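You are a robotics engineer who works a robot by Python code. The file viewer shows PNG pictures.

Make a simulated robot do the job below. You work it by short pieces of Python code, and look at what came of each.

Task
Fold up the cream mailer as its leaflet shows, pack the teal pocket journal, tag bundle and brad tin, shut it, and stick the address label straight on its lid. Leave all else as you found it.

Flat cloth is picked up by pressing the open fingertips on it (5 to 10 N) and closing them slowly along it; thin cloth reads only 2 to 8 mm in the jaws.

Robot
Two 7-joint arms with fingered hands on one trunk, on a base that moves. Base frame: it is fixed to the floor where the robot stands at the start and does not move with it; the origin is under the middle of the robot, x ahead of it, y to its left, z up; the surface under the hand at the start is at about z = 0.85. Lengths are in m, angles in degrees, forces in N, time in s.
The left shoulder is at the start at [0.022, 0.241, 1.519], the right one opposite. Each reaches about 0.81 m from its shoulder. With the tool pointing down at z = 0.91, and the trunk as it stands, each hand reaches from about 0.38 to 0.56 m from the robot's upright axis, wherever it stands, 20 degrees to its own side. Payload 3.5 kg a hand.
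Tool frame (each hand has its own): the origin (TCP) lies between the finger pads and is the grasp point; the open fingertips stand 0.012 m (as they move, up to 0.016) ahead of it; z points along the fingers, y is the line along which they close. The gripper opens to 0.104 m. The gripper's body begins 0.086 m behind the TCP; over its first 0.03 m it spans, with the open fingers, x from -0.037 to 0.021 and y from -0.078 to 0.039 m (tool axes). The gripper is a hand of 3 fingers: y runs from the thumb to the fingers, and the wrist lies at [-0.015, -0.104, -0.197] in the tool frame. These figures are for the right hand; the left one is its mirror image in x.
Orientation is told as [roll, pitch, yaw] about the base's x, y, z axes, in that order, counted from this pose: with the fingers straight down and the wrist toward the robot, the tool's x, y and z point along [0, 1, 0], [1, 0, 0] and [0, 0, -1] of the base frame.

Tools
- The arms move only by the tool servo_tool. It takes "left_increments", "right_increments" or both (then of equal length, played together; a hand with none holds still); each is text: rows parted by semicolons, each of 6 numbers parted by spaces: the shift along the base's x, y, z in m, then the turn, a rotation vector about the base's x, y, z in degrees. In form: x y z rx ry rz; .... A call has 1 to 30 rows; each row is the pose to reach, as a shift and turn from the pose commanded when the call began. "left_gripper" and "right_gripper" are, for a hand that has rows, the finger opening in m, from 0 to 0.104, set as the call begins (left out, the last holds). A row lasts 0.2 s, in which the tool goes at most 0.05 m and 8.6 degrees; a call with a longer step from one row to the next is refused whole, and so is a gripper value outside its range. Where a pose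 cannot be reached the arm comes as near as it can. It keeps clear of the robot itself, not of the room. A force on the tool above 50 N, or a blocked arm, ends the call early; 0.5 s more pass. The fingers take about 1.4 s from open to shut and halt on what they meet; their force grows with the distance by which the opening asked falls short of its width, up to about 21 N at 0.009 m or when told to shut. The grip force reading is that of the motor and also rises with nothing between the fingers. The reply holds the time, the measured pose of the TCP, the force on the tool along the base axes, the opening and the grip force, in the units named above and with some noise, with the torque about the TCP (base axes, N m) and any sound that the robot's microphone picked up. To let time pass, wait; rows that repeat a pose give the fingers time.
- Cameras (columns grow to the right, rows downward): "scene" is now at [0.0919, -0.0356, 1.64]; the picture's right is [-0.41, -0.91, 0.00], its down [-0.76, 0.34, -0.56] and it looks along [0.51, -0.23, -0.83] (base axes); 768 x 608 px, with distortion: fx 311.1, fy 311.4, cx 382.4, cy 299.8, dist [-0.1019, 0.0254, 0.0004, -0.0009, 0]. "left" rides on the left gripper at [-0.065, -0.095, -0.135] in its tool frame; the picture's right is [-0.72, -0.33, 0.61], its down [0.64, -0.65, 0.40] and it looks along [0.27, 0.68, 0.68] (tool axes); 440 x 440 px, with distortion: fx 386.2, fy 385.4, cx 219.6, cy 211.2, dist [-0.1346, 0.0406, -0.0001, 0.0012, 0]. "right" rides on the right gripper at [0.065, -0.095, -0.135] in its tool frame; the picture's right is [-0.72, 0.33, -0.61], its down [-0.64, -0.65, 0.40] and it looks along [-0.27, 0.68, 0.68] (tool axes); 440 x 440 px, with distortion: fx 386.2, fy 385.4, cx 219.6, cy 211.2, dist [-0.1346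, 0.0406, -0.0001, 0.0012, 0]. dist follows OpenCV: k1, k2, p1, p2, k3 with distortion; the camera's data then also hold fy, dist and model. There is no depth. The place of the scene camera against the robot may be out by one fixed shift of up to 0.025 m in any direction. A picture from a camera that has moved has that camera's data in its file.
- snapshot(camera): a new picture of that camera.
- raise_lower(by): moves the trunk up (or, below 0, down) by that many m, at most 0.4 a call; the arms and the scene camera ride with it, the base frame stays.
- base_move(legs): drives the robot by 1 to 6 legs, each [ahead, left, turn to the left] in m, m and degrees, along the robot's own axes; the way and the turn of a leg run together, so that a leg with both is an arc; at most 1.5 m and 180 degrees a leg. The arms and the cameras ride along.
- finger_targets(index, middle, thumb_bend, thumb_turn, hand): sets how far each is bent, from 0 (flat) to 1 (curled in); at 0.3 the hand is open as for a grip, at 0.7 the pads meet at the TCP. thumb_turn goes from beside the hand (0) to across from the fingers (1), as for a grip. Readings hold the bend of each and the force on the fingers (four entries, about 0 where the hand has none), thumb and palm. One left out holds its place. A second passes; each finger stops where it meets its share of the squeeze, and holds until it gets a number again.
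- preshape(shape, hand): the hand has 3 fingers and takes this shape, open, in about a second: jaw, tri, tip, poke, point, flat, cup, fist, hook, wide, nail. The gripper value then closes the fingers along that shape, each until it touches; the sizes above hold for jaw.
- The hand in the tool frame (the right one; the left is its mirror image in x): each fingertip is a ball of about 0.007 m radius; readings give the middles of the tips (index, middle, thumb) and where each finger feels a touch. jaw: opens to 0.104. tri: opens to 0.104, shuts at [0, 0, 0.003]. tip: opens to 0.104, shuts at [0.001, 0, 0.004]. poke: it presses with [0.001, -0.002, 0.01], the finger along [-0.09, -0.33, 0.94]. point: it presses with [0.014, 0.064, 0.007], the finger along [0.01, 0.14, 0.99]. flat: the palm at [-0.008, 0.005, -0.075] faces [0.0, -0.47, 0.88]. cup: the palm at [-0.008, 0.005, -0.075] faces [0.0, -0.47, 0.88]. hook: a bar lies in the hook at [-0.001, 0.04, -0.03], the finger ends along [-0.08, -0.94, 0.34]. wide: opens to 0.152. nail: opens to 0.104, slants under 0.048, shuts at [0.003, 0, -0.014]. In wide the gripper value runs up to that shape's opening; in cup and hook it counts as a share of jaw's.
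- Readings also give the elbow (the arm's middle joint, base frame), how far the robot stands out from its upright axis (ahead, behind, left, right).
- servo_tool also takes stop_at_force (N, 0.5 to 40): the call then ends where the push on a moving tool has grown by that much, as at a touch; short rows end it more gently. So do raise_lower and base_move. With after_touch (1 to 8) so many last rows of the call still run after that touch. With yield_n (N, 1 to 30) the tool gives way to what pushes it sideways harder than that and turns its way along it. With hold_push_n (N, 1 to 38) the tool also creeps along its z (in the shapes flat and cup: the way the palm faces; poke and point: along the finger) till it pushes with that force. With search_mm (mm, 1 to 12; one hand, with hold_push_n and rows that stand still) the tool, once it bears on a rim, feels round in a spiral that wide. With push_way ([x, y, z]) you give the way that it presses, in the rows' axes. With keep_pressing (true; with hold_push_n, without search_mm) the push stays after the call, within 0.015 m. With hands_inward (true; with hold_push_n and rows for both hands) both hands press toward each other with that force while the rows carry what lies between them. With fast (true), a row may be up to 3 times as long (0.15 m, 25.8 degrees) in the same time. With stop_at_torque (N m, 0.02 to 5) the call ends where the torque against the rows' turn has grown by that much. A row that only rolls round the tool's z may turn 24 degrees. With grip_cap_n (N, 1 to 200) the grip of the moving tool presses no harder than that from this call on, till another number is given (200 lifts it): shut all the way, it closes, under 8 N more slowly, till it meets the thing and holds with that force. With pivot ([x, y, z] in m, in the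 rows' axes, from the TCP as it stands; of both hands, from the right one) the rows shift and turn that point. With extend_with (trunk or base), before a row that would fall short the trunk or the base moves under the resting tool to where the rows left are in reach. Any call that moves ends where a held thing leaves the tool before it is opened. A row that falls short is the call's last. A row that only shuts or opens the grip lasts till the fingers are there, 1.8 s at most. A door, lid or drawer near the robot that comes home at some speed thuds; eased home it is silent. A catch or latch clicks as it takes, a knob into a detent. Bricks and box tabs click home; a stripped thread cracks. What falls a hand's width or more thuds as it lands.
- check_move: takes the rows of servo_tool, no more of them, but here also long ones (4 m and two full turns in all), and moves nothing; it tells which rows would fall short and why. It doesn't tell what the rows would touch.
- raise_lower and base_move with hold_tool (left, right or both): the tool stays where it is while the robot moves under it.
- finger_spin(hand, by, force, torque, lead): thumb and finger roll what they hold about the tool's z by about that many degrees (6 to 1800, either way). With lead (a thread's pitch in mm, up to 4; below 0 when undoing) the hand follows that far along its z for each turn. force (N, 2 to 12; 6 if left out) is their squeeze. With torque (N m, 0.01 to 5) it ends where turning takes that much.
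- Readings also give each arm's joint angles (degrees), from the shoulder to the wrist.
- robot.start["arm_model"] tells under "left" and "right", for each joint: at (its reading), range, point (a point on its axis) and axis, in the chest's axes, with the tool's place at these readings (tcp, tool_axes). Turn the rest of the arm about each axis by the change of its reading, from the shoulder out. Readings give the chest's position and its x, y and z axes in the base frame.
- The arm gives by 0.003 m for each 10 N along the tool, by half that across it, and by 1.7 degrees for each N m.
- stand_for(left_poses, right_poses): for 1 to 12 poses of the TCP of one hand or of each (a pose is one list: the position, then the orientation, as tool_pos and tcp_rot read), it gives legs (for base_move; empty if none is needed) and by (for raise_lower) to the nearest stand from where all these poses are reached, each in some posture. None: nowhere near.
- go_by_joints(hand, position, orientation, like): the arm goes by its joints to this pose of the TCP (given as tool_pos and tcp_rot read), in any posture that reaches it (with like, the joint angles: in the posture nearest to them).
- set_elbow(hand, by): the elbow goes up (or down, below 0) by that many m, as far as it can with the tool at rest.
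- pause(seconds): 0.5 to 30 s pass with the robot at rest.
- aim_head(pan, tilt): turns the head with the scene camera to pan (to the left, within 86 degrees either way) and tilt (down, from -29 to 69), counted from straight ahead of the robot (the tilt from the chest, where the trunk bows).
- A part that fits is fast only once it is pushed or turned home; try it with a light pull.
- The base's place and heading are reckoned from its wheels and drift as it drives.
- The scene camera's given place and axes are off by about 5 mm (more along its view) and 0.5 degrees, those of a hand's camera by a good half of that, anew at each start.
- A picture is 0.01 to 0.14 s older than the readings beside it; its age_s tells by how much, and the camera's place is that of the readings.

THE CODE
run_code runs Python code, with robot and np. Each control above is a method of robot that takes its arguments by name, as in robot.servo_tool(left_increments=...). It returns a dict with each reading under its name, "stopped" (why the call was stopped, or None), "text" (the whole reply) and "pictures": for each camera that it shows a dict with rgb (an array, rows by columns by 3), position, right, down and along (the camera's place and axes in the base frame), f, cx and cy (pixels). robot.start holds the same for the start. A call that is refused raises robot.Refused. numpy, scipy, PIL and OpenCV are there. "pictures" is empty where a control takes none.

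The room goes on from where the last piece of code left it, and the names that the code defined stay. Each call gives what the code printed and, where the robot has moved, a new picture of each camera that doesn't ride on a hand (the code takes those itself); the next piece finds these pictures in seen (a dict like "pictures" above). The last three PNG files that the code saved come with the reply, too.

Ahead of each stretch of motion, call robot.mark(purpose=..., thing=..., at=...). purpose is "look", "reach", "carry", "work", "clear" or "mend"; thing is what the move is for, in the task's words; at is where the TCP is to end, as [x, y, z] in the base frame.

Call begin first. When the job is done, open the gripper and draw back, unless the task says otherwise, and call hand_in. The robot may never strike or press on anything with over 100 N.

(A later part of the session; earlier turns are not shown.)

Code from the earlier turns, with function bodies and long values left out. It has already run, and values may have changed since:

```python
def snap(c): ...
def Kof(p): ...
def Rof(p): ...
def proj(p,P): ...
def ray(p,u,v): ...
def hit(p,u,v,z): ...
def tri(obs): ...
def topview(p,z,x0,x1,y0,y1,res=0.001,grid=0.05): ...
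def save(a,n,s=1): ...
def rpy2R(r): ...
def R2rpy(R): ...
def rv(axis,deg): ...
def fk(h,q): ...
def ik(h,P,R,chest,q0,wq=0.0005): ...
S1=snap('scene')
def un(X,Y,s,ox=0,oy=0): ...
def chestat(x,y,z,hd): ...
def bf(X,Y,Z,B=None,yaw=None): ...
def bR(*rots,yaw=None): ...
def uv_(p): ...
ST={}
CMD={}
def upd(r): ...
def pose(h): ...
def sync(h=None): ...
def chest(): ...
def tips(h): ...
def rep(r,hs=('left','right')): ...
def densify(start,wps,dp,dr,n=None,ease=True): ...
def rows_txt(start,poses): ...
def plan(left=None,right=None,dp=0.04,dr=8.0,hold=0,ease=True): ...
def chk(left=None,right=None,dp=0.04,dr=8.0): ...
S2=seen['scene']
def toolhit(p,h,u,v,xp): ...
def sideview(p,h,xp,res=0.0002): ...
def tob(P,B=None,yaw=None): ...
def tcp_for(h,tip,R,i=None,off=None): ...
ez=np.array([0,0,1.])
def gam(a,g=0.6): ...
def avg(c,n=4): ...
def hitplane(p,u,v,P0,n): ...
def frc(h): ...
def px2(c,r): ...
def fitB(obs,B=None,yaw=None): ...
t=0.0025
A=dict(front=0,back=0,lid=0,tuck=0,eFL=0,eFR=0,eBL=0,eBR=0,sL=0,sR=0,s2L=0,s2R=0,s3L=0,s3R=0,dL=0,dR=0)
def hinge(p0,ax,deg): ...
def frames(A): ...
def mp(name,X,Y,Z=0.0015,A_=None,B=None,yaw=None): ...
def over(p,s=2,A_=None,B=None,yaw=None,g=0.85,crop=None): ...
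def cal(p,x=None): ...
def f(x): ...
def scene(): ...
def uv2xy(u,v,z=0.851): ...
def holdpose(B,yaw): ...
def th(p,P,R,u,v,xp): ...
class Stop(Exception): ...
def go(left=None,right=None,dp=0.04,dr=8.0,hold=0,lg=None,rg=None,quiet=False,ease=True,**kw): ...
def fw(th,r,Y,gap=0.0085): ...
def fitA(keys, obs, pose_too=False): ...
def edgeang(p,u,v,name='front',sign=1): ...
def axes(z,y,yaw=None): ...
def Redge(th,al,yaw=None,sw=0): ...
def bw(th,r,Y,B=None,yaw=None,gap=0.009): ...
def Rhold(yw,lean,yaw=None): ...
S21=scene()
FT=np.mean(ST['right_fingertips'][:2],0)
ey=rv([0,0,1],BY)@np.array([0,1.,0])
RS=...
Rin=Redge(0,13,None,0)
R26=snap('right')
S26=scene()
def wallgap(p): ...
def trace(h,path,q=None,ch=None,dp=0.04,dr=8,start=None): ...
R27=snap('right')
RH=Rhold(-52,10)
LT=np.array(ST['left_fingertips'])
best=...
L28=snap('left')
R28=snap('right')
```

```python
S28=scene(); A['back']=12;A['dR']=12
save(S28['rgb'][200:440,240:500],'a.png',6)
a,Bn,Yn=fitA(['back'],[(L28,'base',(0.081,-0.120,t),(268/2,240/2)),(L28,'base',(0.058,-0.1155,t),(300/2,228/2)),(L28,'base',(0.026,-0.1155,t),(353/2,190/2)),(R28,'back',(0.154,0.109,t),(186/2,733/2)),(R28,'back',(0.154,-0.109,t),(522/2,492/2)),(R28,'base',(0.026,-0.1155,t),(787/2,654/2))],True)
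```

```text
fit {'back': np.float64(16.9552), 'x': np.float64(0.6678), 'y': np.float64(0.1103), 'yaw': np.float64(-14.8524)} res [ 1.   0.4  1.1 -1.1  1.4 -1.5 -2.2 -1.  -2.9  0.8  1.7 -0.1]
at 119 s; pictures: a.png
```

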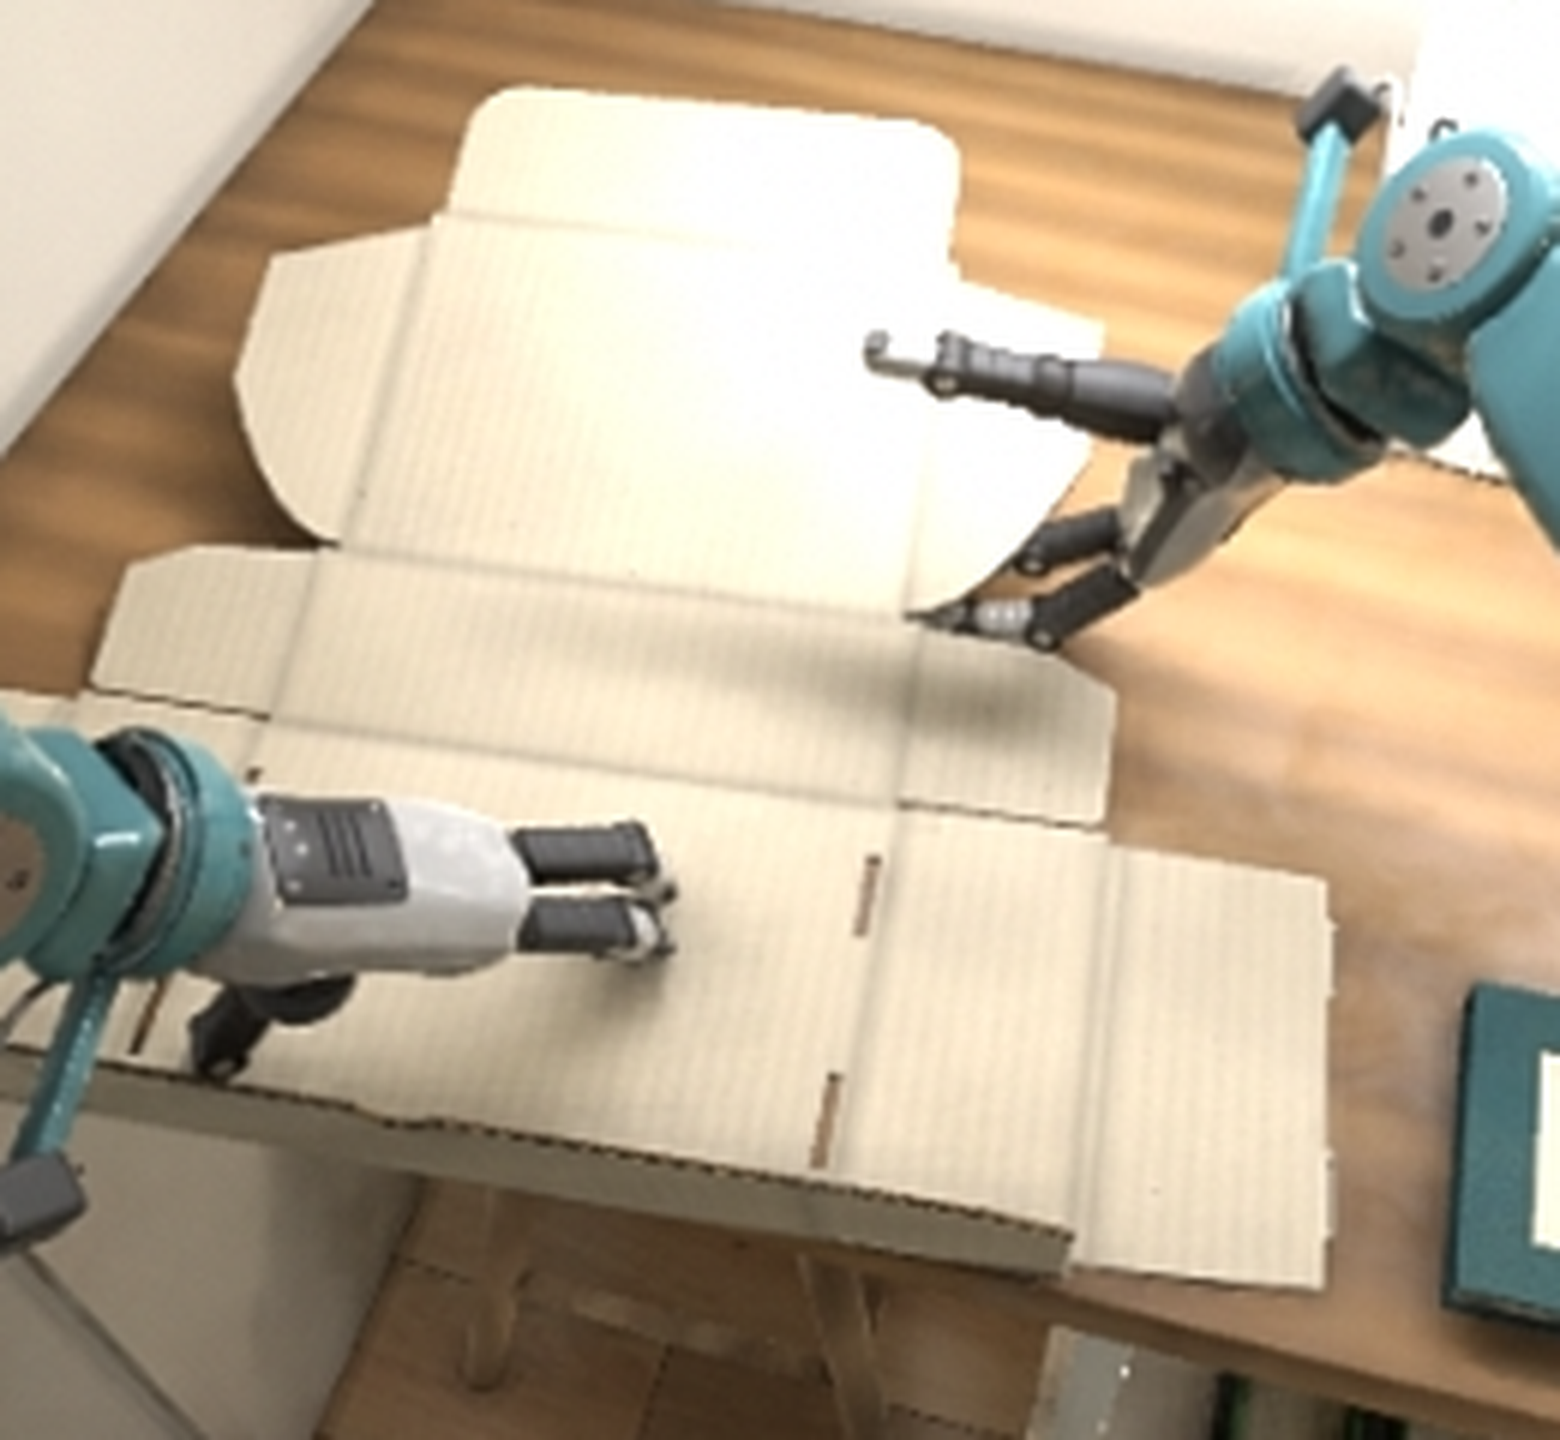

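```python
B0,BY=Bn,Yn; ex=rv([0,0,1],BY)@np.array([1.,0,0]); ey=rv([0,0,1],BY)@np.array([0,1.,0])
FT=np.array([-0.002,0.056,0.004])
def swp(L): return [tcp_for('right',bw(th,r_,Y),Redge(thh,al),off=FT) for th,thh,al,r_,Y in L]
pr=swp([(24,12,2,0.094,-0.109),(35,26,-9,0.094,-0.105),(48,40,-16,0.094,-0.102),(62,54,-18,0.094,-0.101),(76,66,-18,0.094,-0.101),(90,74,-17,0.094,-0.101)])
q=trace('right',pr); trace('right',swp([(105,77,-15,0.094,-0.101),(124,78,-12,0.094,-0.101)]),q=q,start=pr[-1]); r=chk(right=pr)
if 'every row' in r['text']:
    robot.mark(purpose='work',thing='cream mailer back wall',at=list(pr[-1][0]))
    r=go(left=[(CMD['left'][0]-ez*0.002,CMD['left'][1])],right=pr[:1],dp=0.008,dr=4,ease=False,quiet=True)
    r=go(right=pr[1:],dp=0.012,dr=4.5,ease=False,hold=1); rep(r,('left',))
    A['back']=88;A['dR']=3;L29=snap('left');R29=snap('right');S29=scene(); save(np.hstack([over(L29),over(R29)]),'a.png'); save(over(S29,4,crop=(180,150,600,480)),'b.png')
    print(tob(tips('right')).round(3))
```

```text
0 [ 41.   6. -18.  56.  63. -66.  95.] err 0.000 0 elb [ 0.43 -0.24  1.07] wr [ 0.71 -0.22  1.04] 
1 [ 33.   6. -12.  60.  74. -62.  73.] err 0.000 0 elb [ 0.4  -0.24  1.05] wr [ 0.68 -0.23  1.01] 
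2 [ 28.   5.  -8.  62.  82. -61.  52.] err 0.000 0 elb [ 0.38 -0.23  1.03] wr [ 0.65 -0.24  0.98] 
3 [ 23.   4.  -7.  68.  85. -60.  36.] err 0.000 0 elb [ 0.35 -0.23  1.02] wr [ 0.63 -0.23  0.97] 
4 [ 17.   3.  -5.  74.  87. -58.  24.] err 0.000 0 elb [ 0.33 -0.22  1.01] wr [ 0.6  -0.23  0.97] 
5 [ 11.   2.  -5.  80.  88. -57.  16.] err 0.000 0 elb [ 0.3  -0.21  1.  ] wr [ 0.58 -0.22  0.96] 
0 [  5.   1.  -5.  86.  87. -54.  13.] err 0.000 0 elb [ 0.27 -0.2   1.  ] wr [ 0.54 -0.21  0.96] 
1 [ -2.  -1.  -5.  92.  85. -50.  10.] err 0.000 0 elb [ 0.23 -0.19  0.99] wr [ 0.51 -0.19  0.95] 
every row is in reach
right fingertips at the last pose, as now bent (base frame): [[0.722, -0.011, 0.956], [0.729, -0.01, 0.936], [0.617, -0.018, 0.978]]
!! left off by 0.0082
   left_touch [[-0.0089, 0.0756, -0.0019], [0.007, 0.0774, 0.0003], None]
   right_touch [[0.004, 0.0447, 0.0055], None, None]
t 123.8 right [0.6761, -0.0197, 0.963] [94.7, 15.2, 2.6] F [1.9, -1.5, 0.0] T [-0.03, 0.0, -0.07] w 0.1014 ff [2.2, 0.0, 0.0, 0.0, 0.0, 0.0]
     q [12.9, 11.1, -16.7, 80.0, 99.7, -46.6, 14.4] elb [0.3026, -0.2526, 1.0076] 
   left_touch [[-0.0089, 0.0756, -0.0019], [0.007, 0.0774, 0.0003], None]
   right_touch [[0.004, 0.0447, 0.0055], None, None]
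t 123.8 left [0.6467, 0.1402, 0.8546] [10.5, 1.3, -72.9] F [-1.7, 2.1, 15.0] T [-1.13, -0.41, -0.08] w 0.1357 ff [0.8, 14.4, 0.0, 0.1, 0.0, 0.1]
     q [25.2, 36.1, -46.1, 103.2, 46.9, -55.5, -28.8] elb [0.4011, 0.4292, 1.0622] wall 0.07
[[ 0.087 -0.104  0.105]
 [ 0.092 -0.103  0.086]
 [-0.015 -0.139  0.128]]
at 124 s; pictures: scene, a.png, b.png
```

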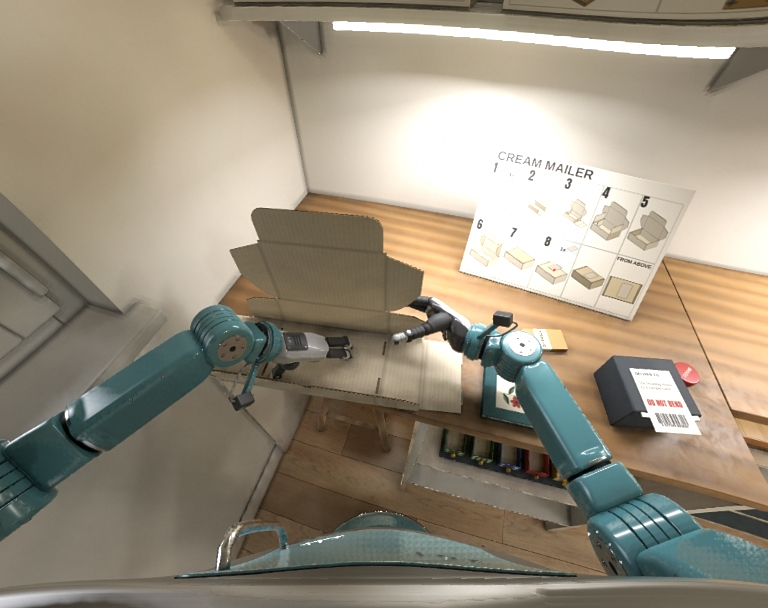

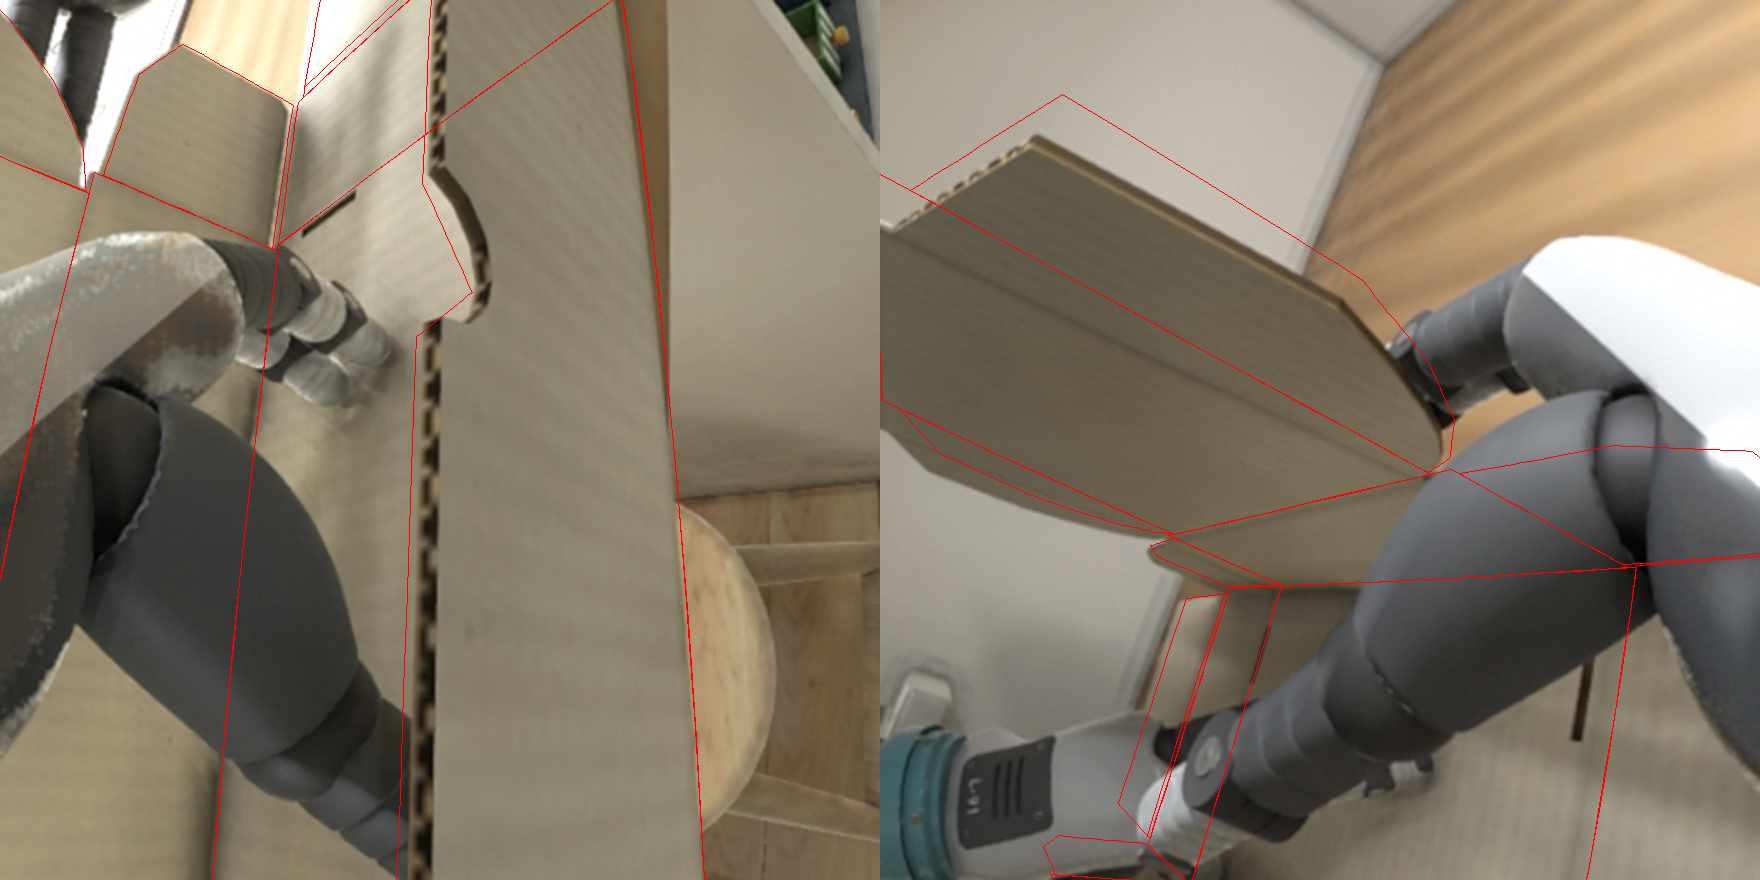

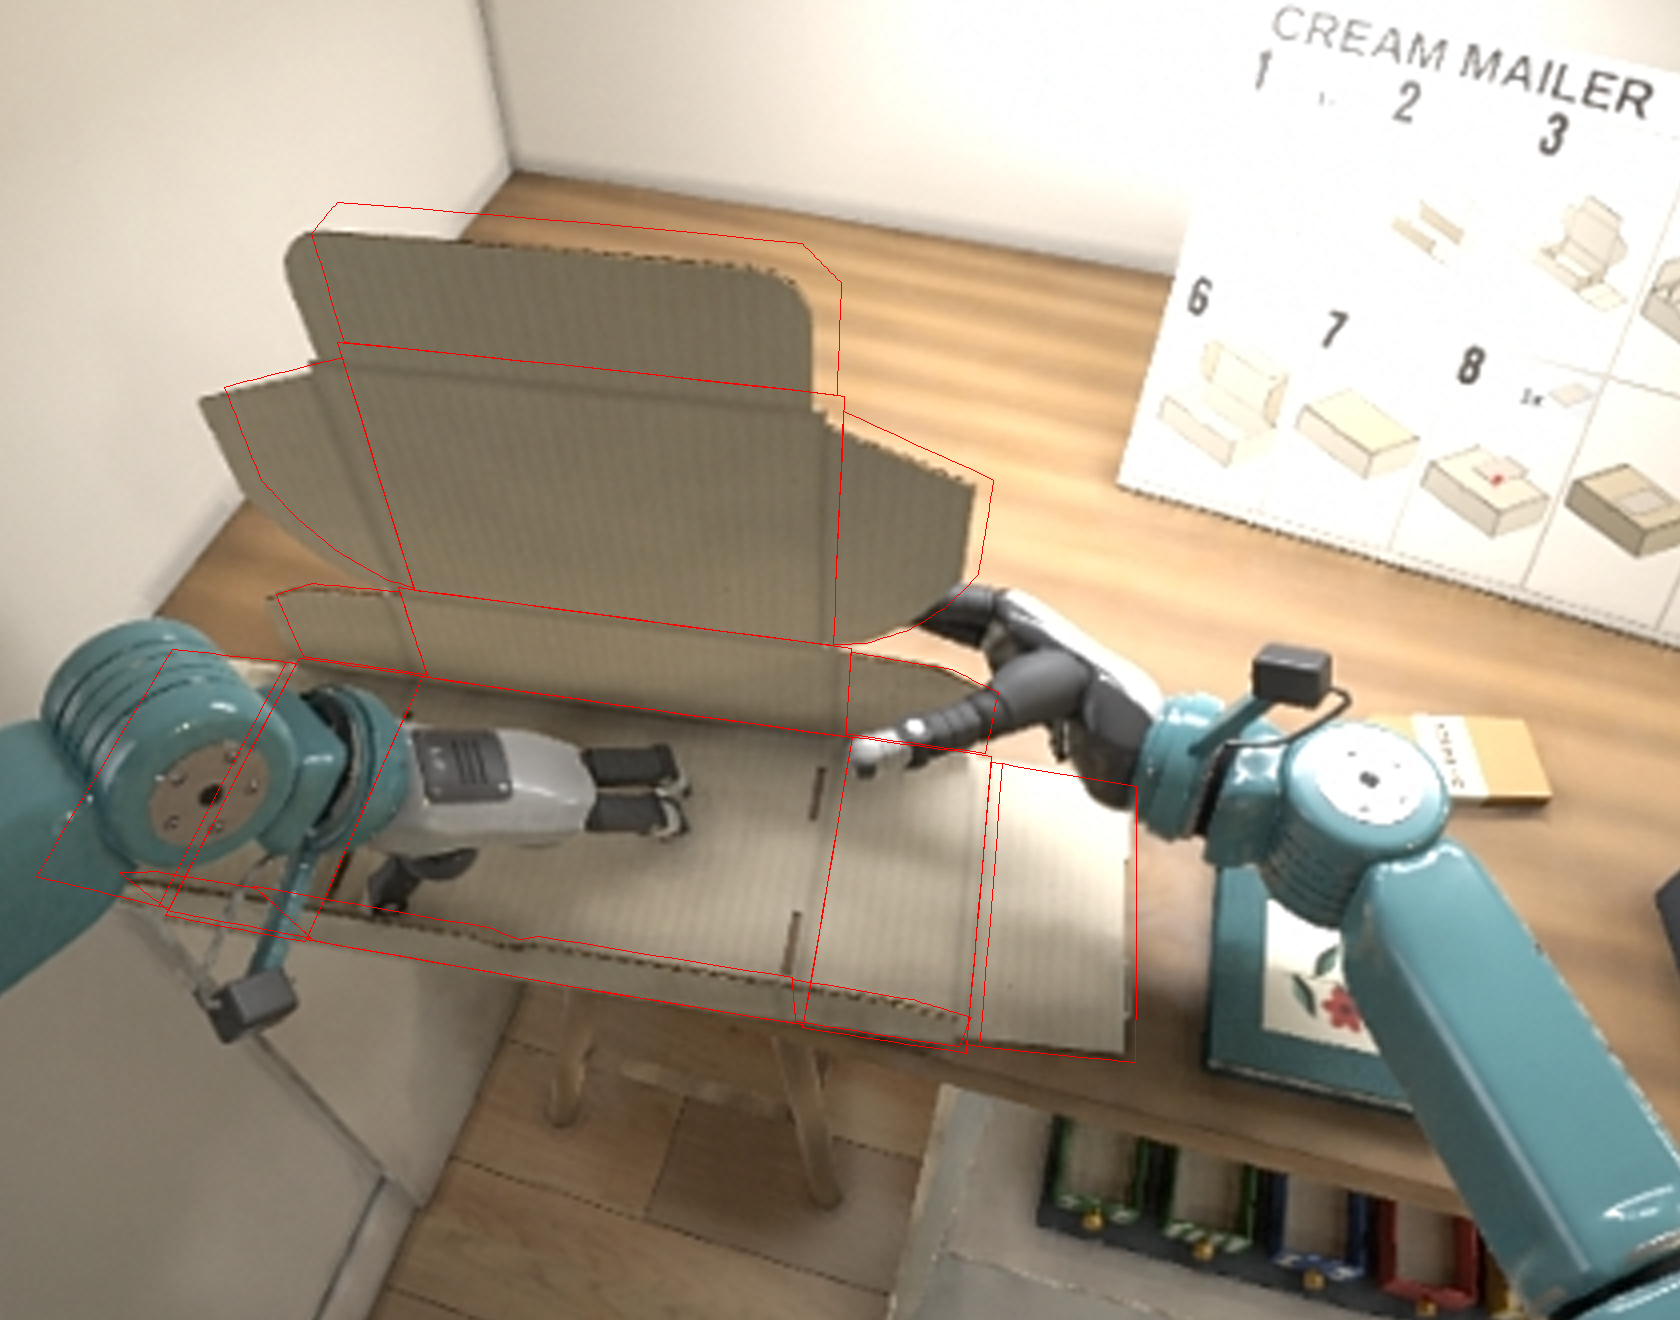

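```python
pr=swp([(103,77,-15,0.092,-0.101),(114,78,-13,0.091,-0.101),(125,79,-12,0.090,-0.101)])
robot.mark(purpose='work',thing='cream mailer back wall',at=list(pr[-1][0]))
r=go(right=pr,dp=0.010,dr=4.5,ease=False,hold=3); rep(r,('left',))
A['back']=121;A['lid']=5;L30=snap('left');R30=snap('right');S30=scene(); save(np.hstack([over(L30),over(R30)]),'a.png'); save(over(S30,4,crop=(180,150,600,480)),'b.png')
print(tob(tips('right')).round(3))
```

```text
left_mean force [-1.28, 2.37, 15.11]
   left_touch [[-0.0093, 0.0787, -0.0021], [0.007, 0.0777, 0.001], None]
   right_mean force [3.12, -1.97, 1.87]
   right_touch [None, [-0.0149, 0.0555, 0.0039], None]
t 126.1 right [0.6227, 0.0017, 0.9438] [92.2, 10.5, -2.9] F [3.5, -1.7, 2.1] T [-0.05, -0.17, -0.12] w 0.1027 ff [0.0, 4.1, 0.0, 0.0, 0.0, 0.1]
     q [1.0, 12.2, -20.0, 90.5, 101.2, -35.7, 5.4] elb [0.2427, -0.2535, 0.9985] 
   left_mean force [-1.28, 2.37, 15.11]
   left_touch [[-0.0093, 0.0787, -0.0021], [0.007, 0.0777, 0.001], None]
   right_mean force [3.12, -1.97, 1.87]
   right_touch [None, [-0.0149, 0.0555, 0.0039], None]
t 126.1 left [0.6467, 0.1404, 0.8543] [10.5, 1.3, -72.9] F [-1.3, 2.5, 15.5] T [-1.17, -0.4, -0.03] w 0.1351 ff [2.4, 13.0, 0.0, 0.0, 0.1, 0.0]
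     q [25.2, 36.1, -46.1, 103.1, 46.9, -55.5, -28.9] elb [0.4036, 0.432, 1.0679] wall 0.07
[[ 0.032 -0.1    0.09 ]
 [ 0.039 -0.1    0.071]
 [-0.074 -0.127  0.104]]
at 126 s; pictures: scene, a.png, b.png
```

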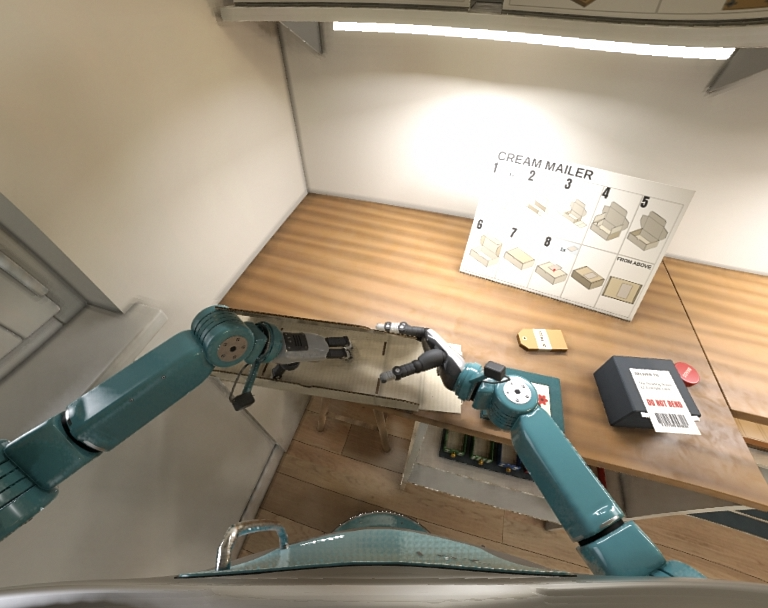

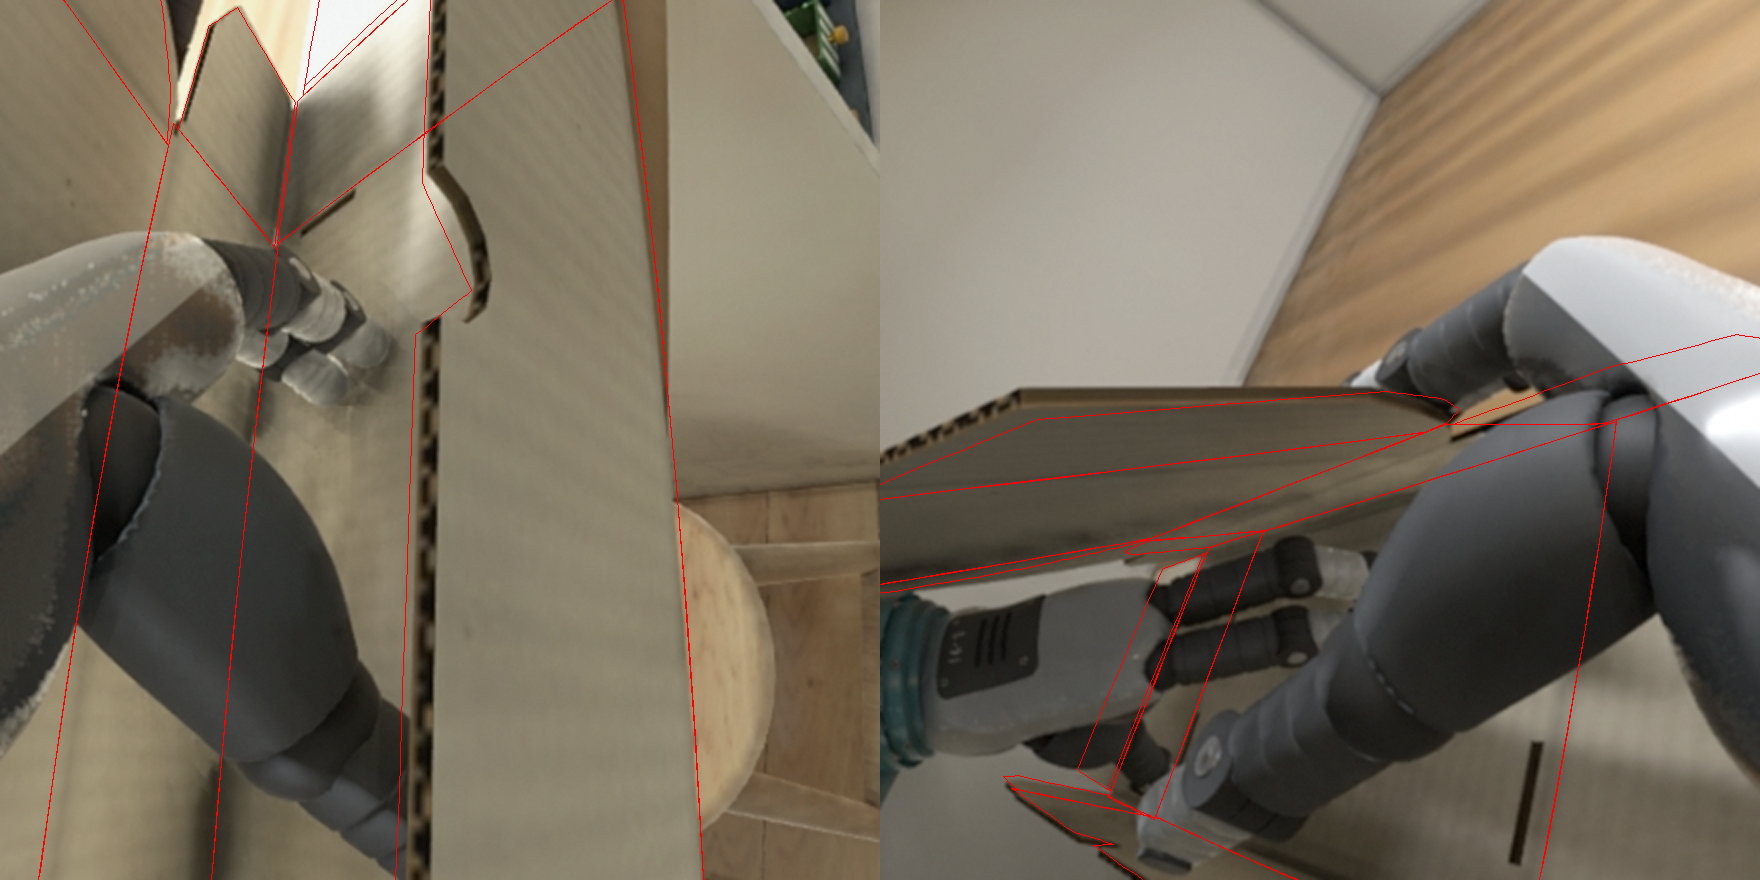

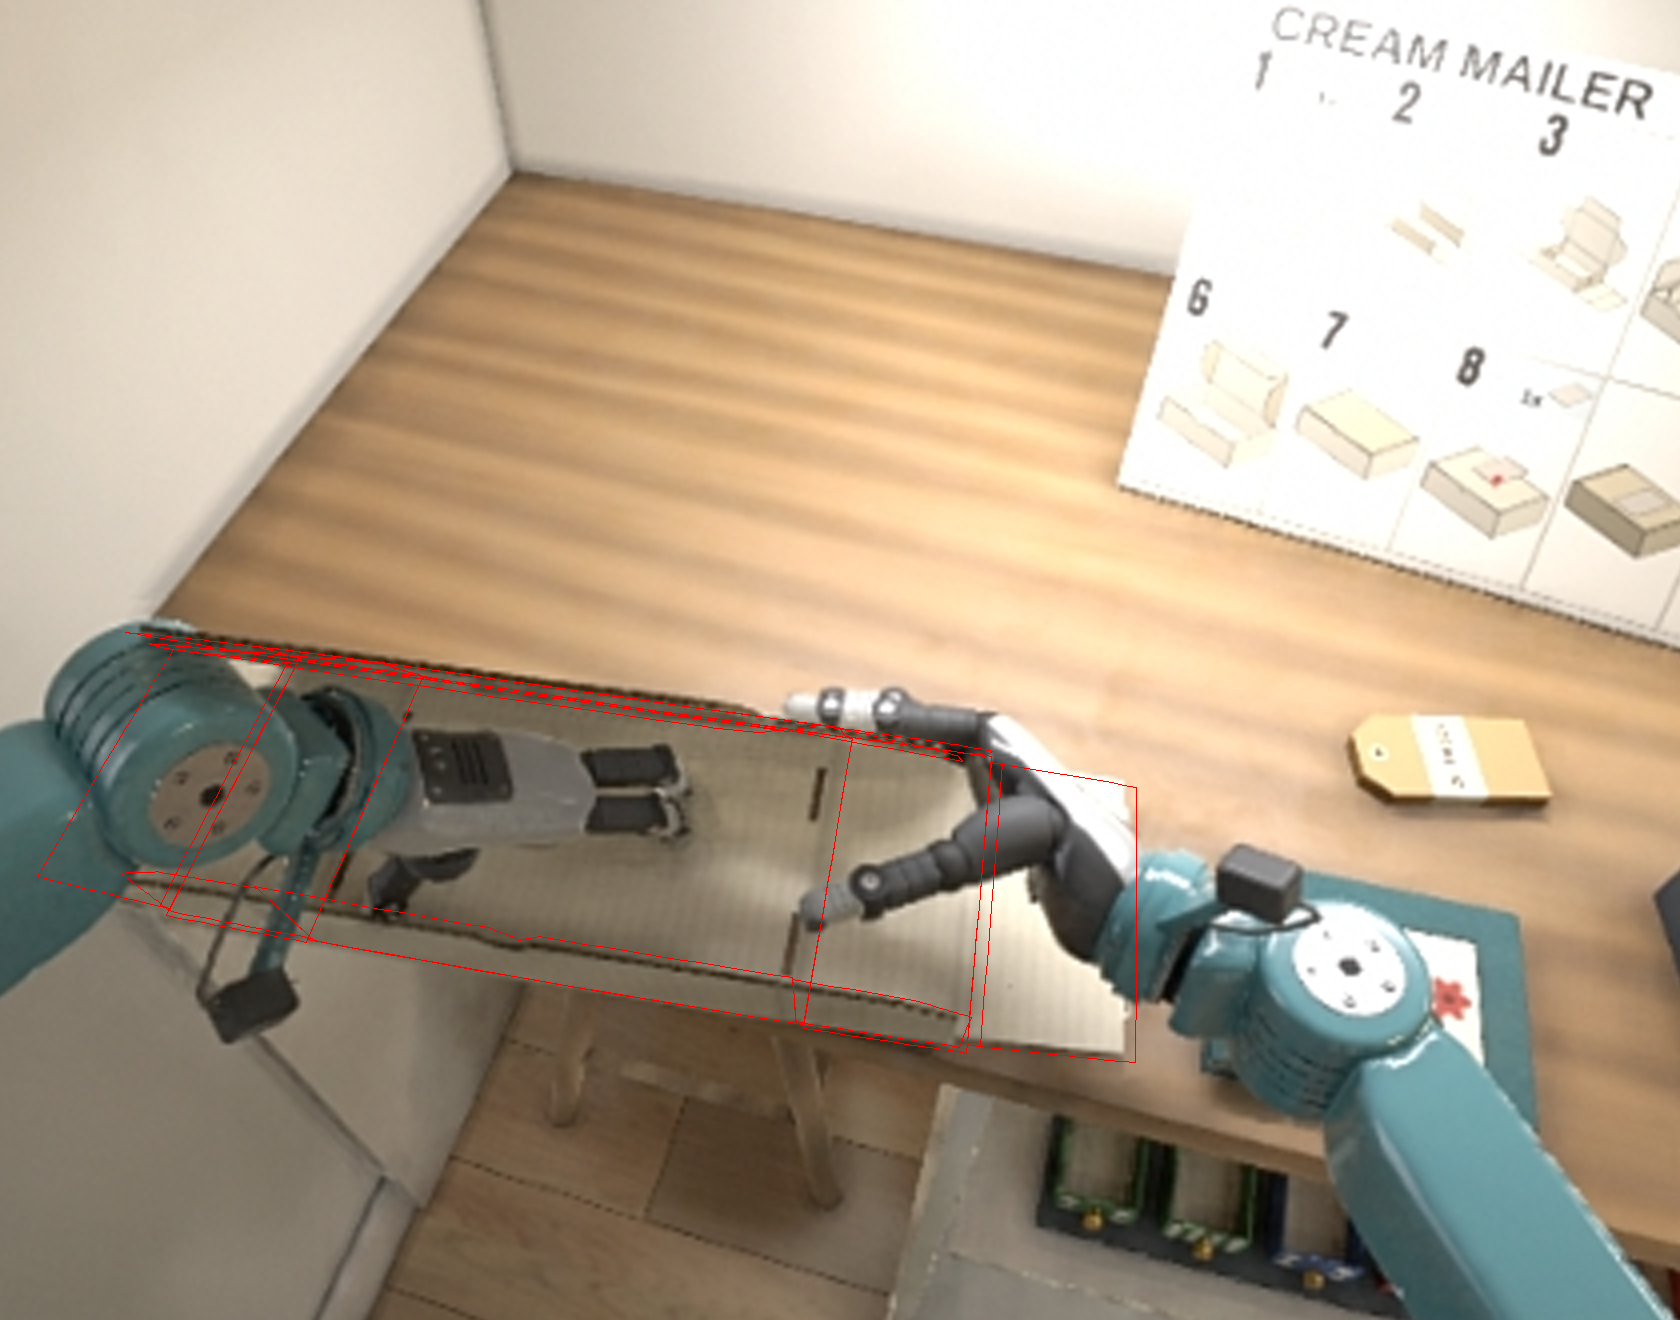

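```python
r=go(right=swp([(131,80,-12,0.088,-0.101)]),dp=0.005,ease=False,hold=3); rep(r,('left',))
L31=snap('left')
pr=swp([(115,78,-13,0.090,-0.101),(95,76,-15,0.092,-0.101),(76,72,-15,0.093,-0.102),(70,72,-15,0.093,-0.13)])
robot.mark(purpose='clear',thing='cream mailer back wall',at=list(pr[-1][0]))
r=go(right=pr,dp=0.015,dr=4.5)
A['back']=82;A['lid']=0;L32=snap('left');R32=snap('right');S32=scene(); save(np.hstack([over(L32),over(R32)]),'a.png'); save(over(S32,4,crop=(180,150,600,480)),'b.png')
```

```text
left_mean force [-1.7, 1.96, 15.6]
   left_touch [[-0.0078, 0.0745, -0.0009], [0.0071, 0.0782, 0.0014], None]
   right_mean force [4.43, -2.5, 4.25]
   right_touch [None, [-0.0133, 0.0553, 0.0038], None]
t 127.5 right [0.6164, 0.0021, 0.937] [92.1, 9.1, -2.9] F [5.2, -2.4, 4.0] T [-0.04, -0.32, -0.12] w 0.1016 ff [0.0, 6.7, 0.0, 0.1, 0.0, 0.0]
     q [0.5, 12.8, -21.3, 89.2, 106.3, -34.8, -0.8] elb [0.2347, -0.2567, 1.0006] 
   left_mean force [-1.7, 1.96, 15.6]
   left_touch [[-0.0078, 0.0745, -0.0009], [0.0071, 0.0782, 0.0014], None]
   right_mean force [4.43, -2.5, 4.25]
   right_touch [None, [-0.0133, 0.0553, 0.0038], None]
t 127.5 left [0.6467, 0.1402, 0.8545] [10.5, 1.2, -73.0] F [-2.1, 1.3, 15.4] T [-1.14, -0.47, -0.06] w 0.1351 ff [0.8, 14.7, 0.0, 0.0, 0.1, 0.1]
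     q [25.2, 36.1, -46.1, 103.1, 46.9, -55.4, -28.9] elb [0.4036, 0.432, 1.0679] wall 0.07
   left_touch [[-0.0069, 0.0736, -0.0008], [0.0067, 0.0773, 0.002], None]
t 130.3 right [0.6977, -0.0525, 0.9544] [95.0, 17.2, 1.0] F [-0.6, 0.0, -0.4] T [0.01, 0.0, 0.02] w 0.1015 ff [0.0, 0.0, 0.0, 0.1, 0.0, 0.0]
     q [17.6, 16.4, -20.6, 73.8, 109.0, -44.8, 12.0] elb [0.3205, -0.2835, 1.0196]
at 130 s; pictures: scene, a.png, b.png
```

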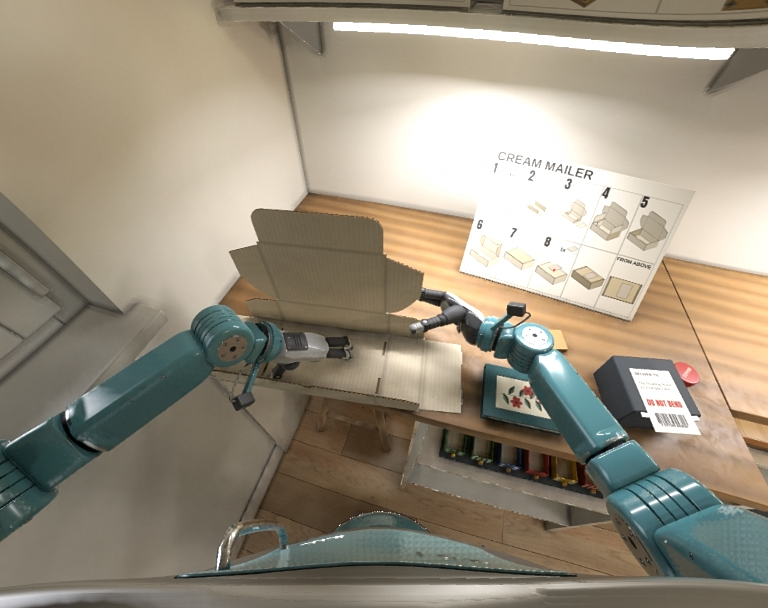

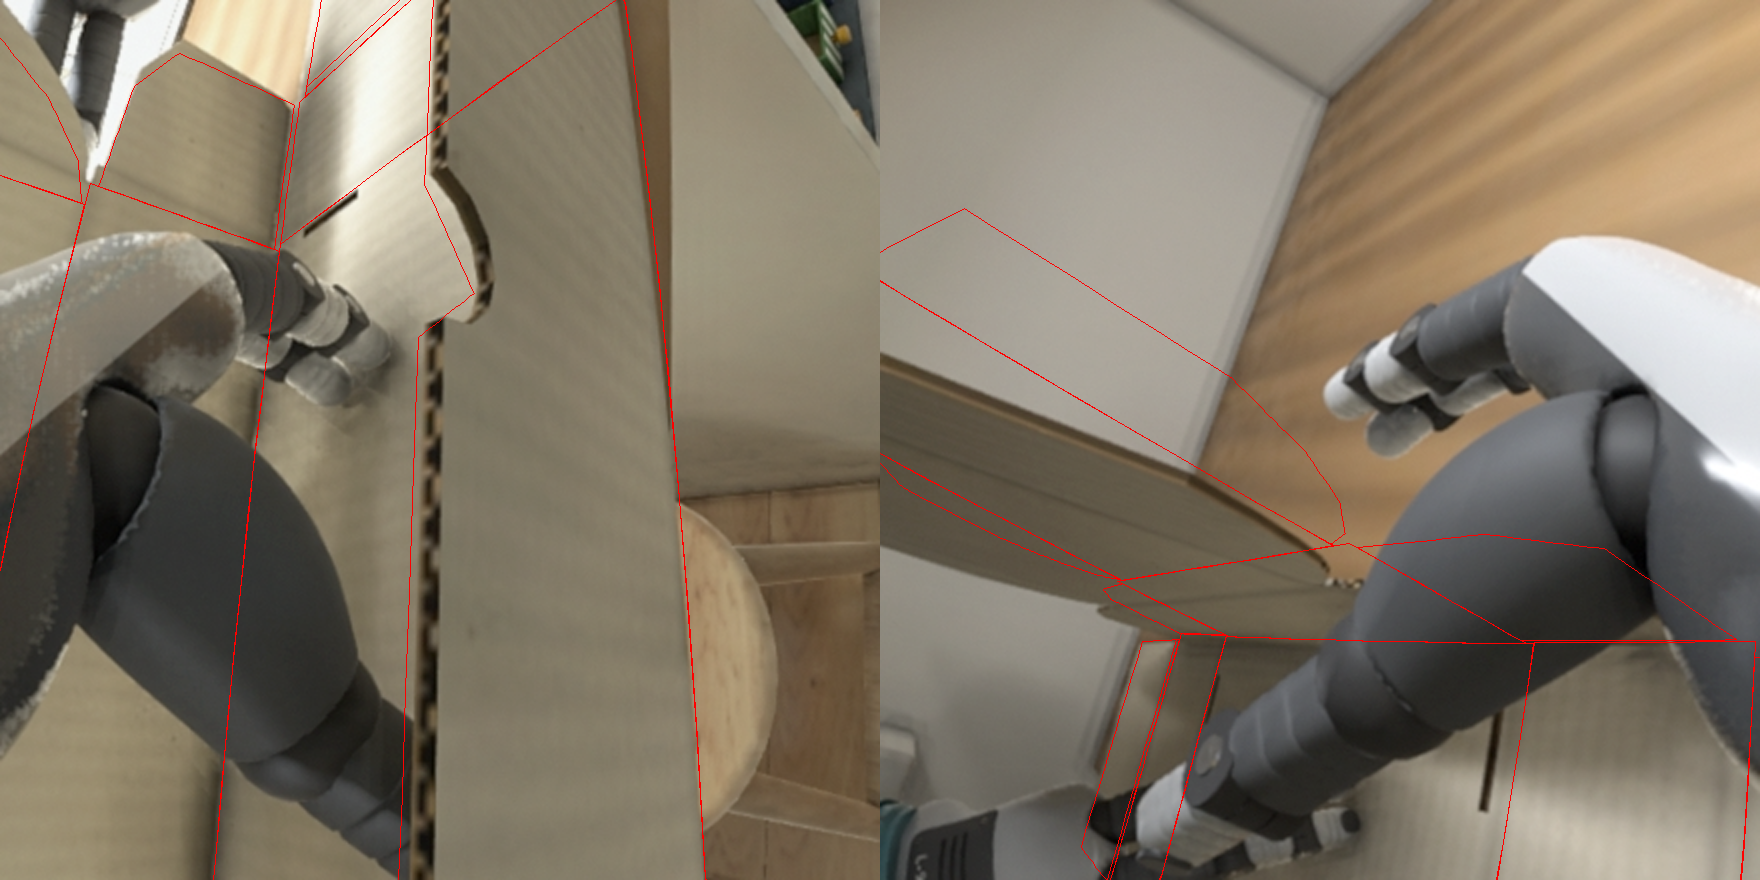

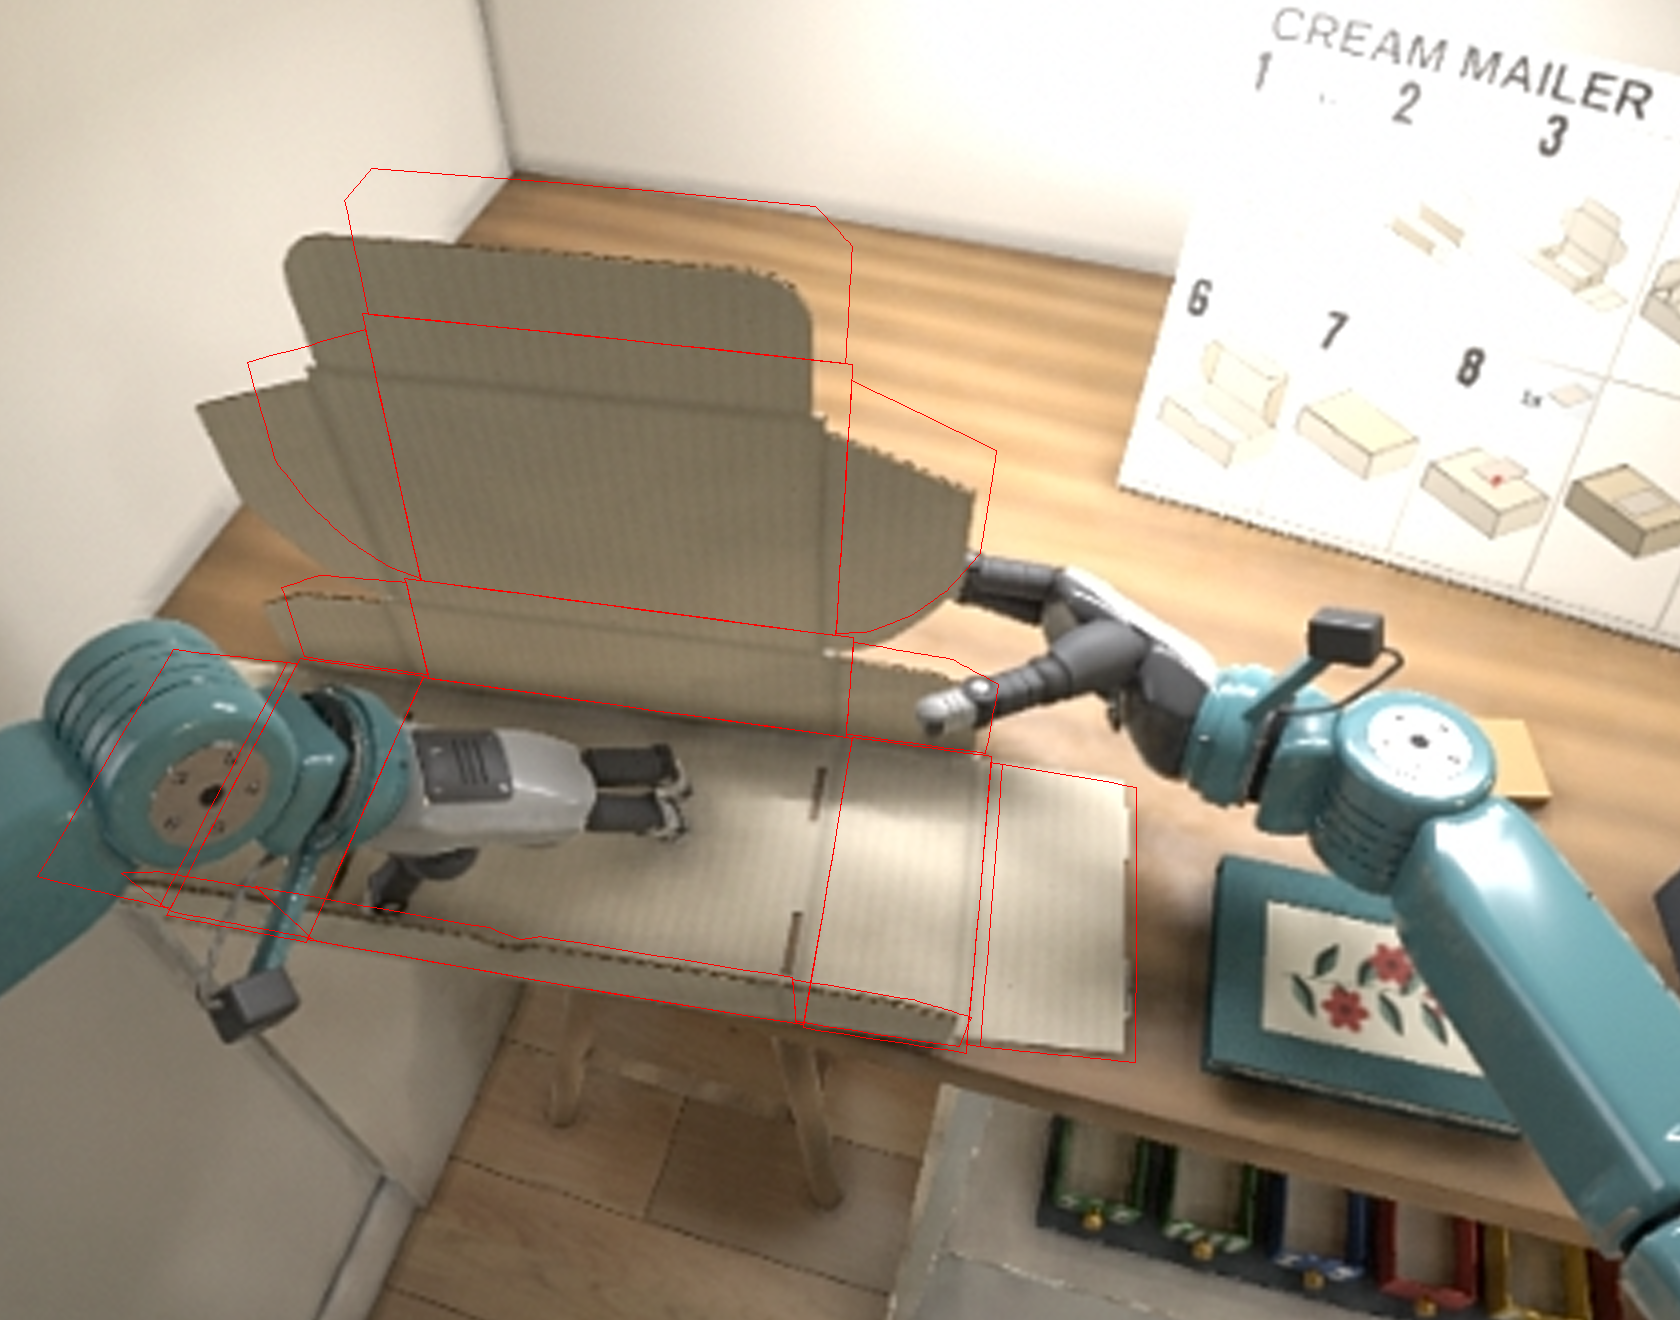

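```python
A['back']=91.5;A['lid']=1;A['front']=80;A['dR']=3
def Rside(beta,yw=0,s=-1):
    # hand points across the box (s=-1: from the right), tilted down by beta, jaw along X
    b=np.radians(beta); return rv([0,0,1],BY+yw)@axes([0,-s*np.cos(b),-np.sin(b)],[1,0,0],0)
WF=np.array([-0.003,0.083,-0.0125]); WT=np.array([0,-0.084,-0.015])
pr=[tcp_for('right',bf(0.125,-0.165,0.075),Rside(15,16),off=WF),tcp_for('right',bf(0.108,-0.170,0.04),Rside(30,17),off=WF),tcp_for('right',bf(0.058,-0.167,0.039),Rside(30,17),off=WF),tcp_for('right',bf(0.058,-0.170,0.039),Rside(30,0),off=WF)]
for P,R in pr: print('thumb',tob(P+R@WT).round(3),'tcp',tob(P).round(3))
trace('right',pr+[(bf(-0.002,-0.09,0.04),Rside(30,0))]); r=chk(right=pr)
```

```text
thumb [-0.035 -0.213  0.079] tcp [ 0.042 -0.176  0.075]
thumb [-0.052 -0.219  0.044] tcp [ 0.025 -0.182  0.036]
thumb [-0.102 -0.216  0.043] tcp [-0.025 -0.179  0.035]
thumb [-0.109 -0.171  0.043] tcp [-0.025 -0.158  0.035]
0 [ 12.  21. -20.  82. 102. -43.  -5.] err 0.000 0 elb [ 0.29 -0.3   1.02] wr [ 0.56 -0.27  0.96] 
1 [ 11.  26. -26.  89.  84. -37.   4.] err 0.000 0 elb [ 0.28 -0.32  1.03] wr [ 0.55 -0.25  0.97] 
2 [  3.  28. -26.  98.  79. -34.   9.] err 0.000 0 elb [ 0.24 -0.33  1.02] wr [ 0.5  -0.24  0.97] 
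3 [-10.  11. -17. 106.  45. -31.  28.] err 0.000 0 elb [ 0.19 -0.24  1.  ] wr [ 0.46 -0.18  0.97] 
4 [ -3.  -0. -19.  99.  35. -33.  30.] err 0.000 0 elb [ 0.22 -0.19  0.99] wr [ 0.5  -0.12  0.98] 
every row is in reach
right fingertips at the last pose, as now bent (base frame): [[0.661, -0.046, 0.889], [0.66, -0.053, 0.874], [0.546, -0.019, 0.884]]
at 130 s; pictures: scene
```

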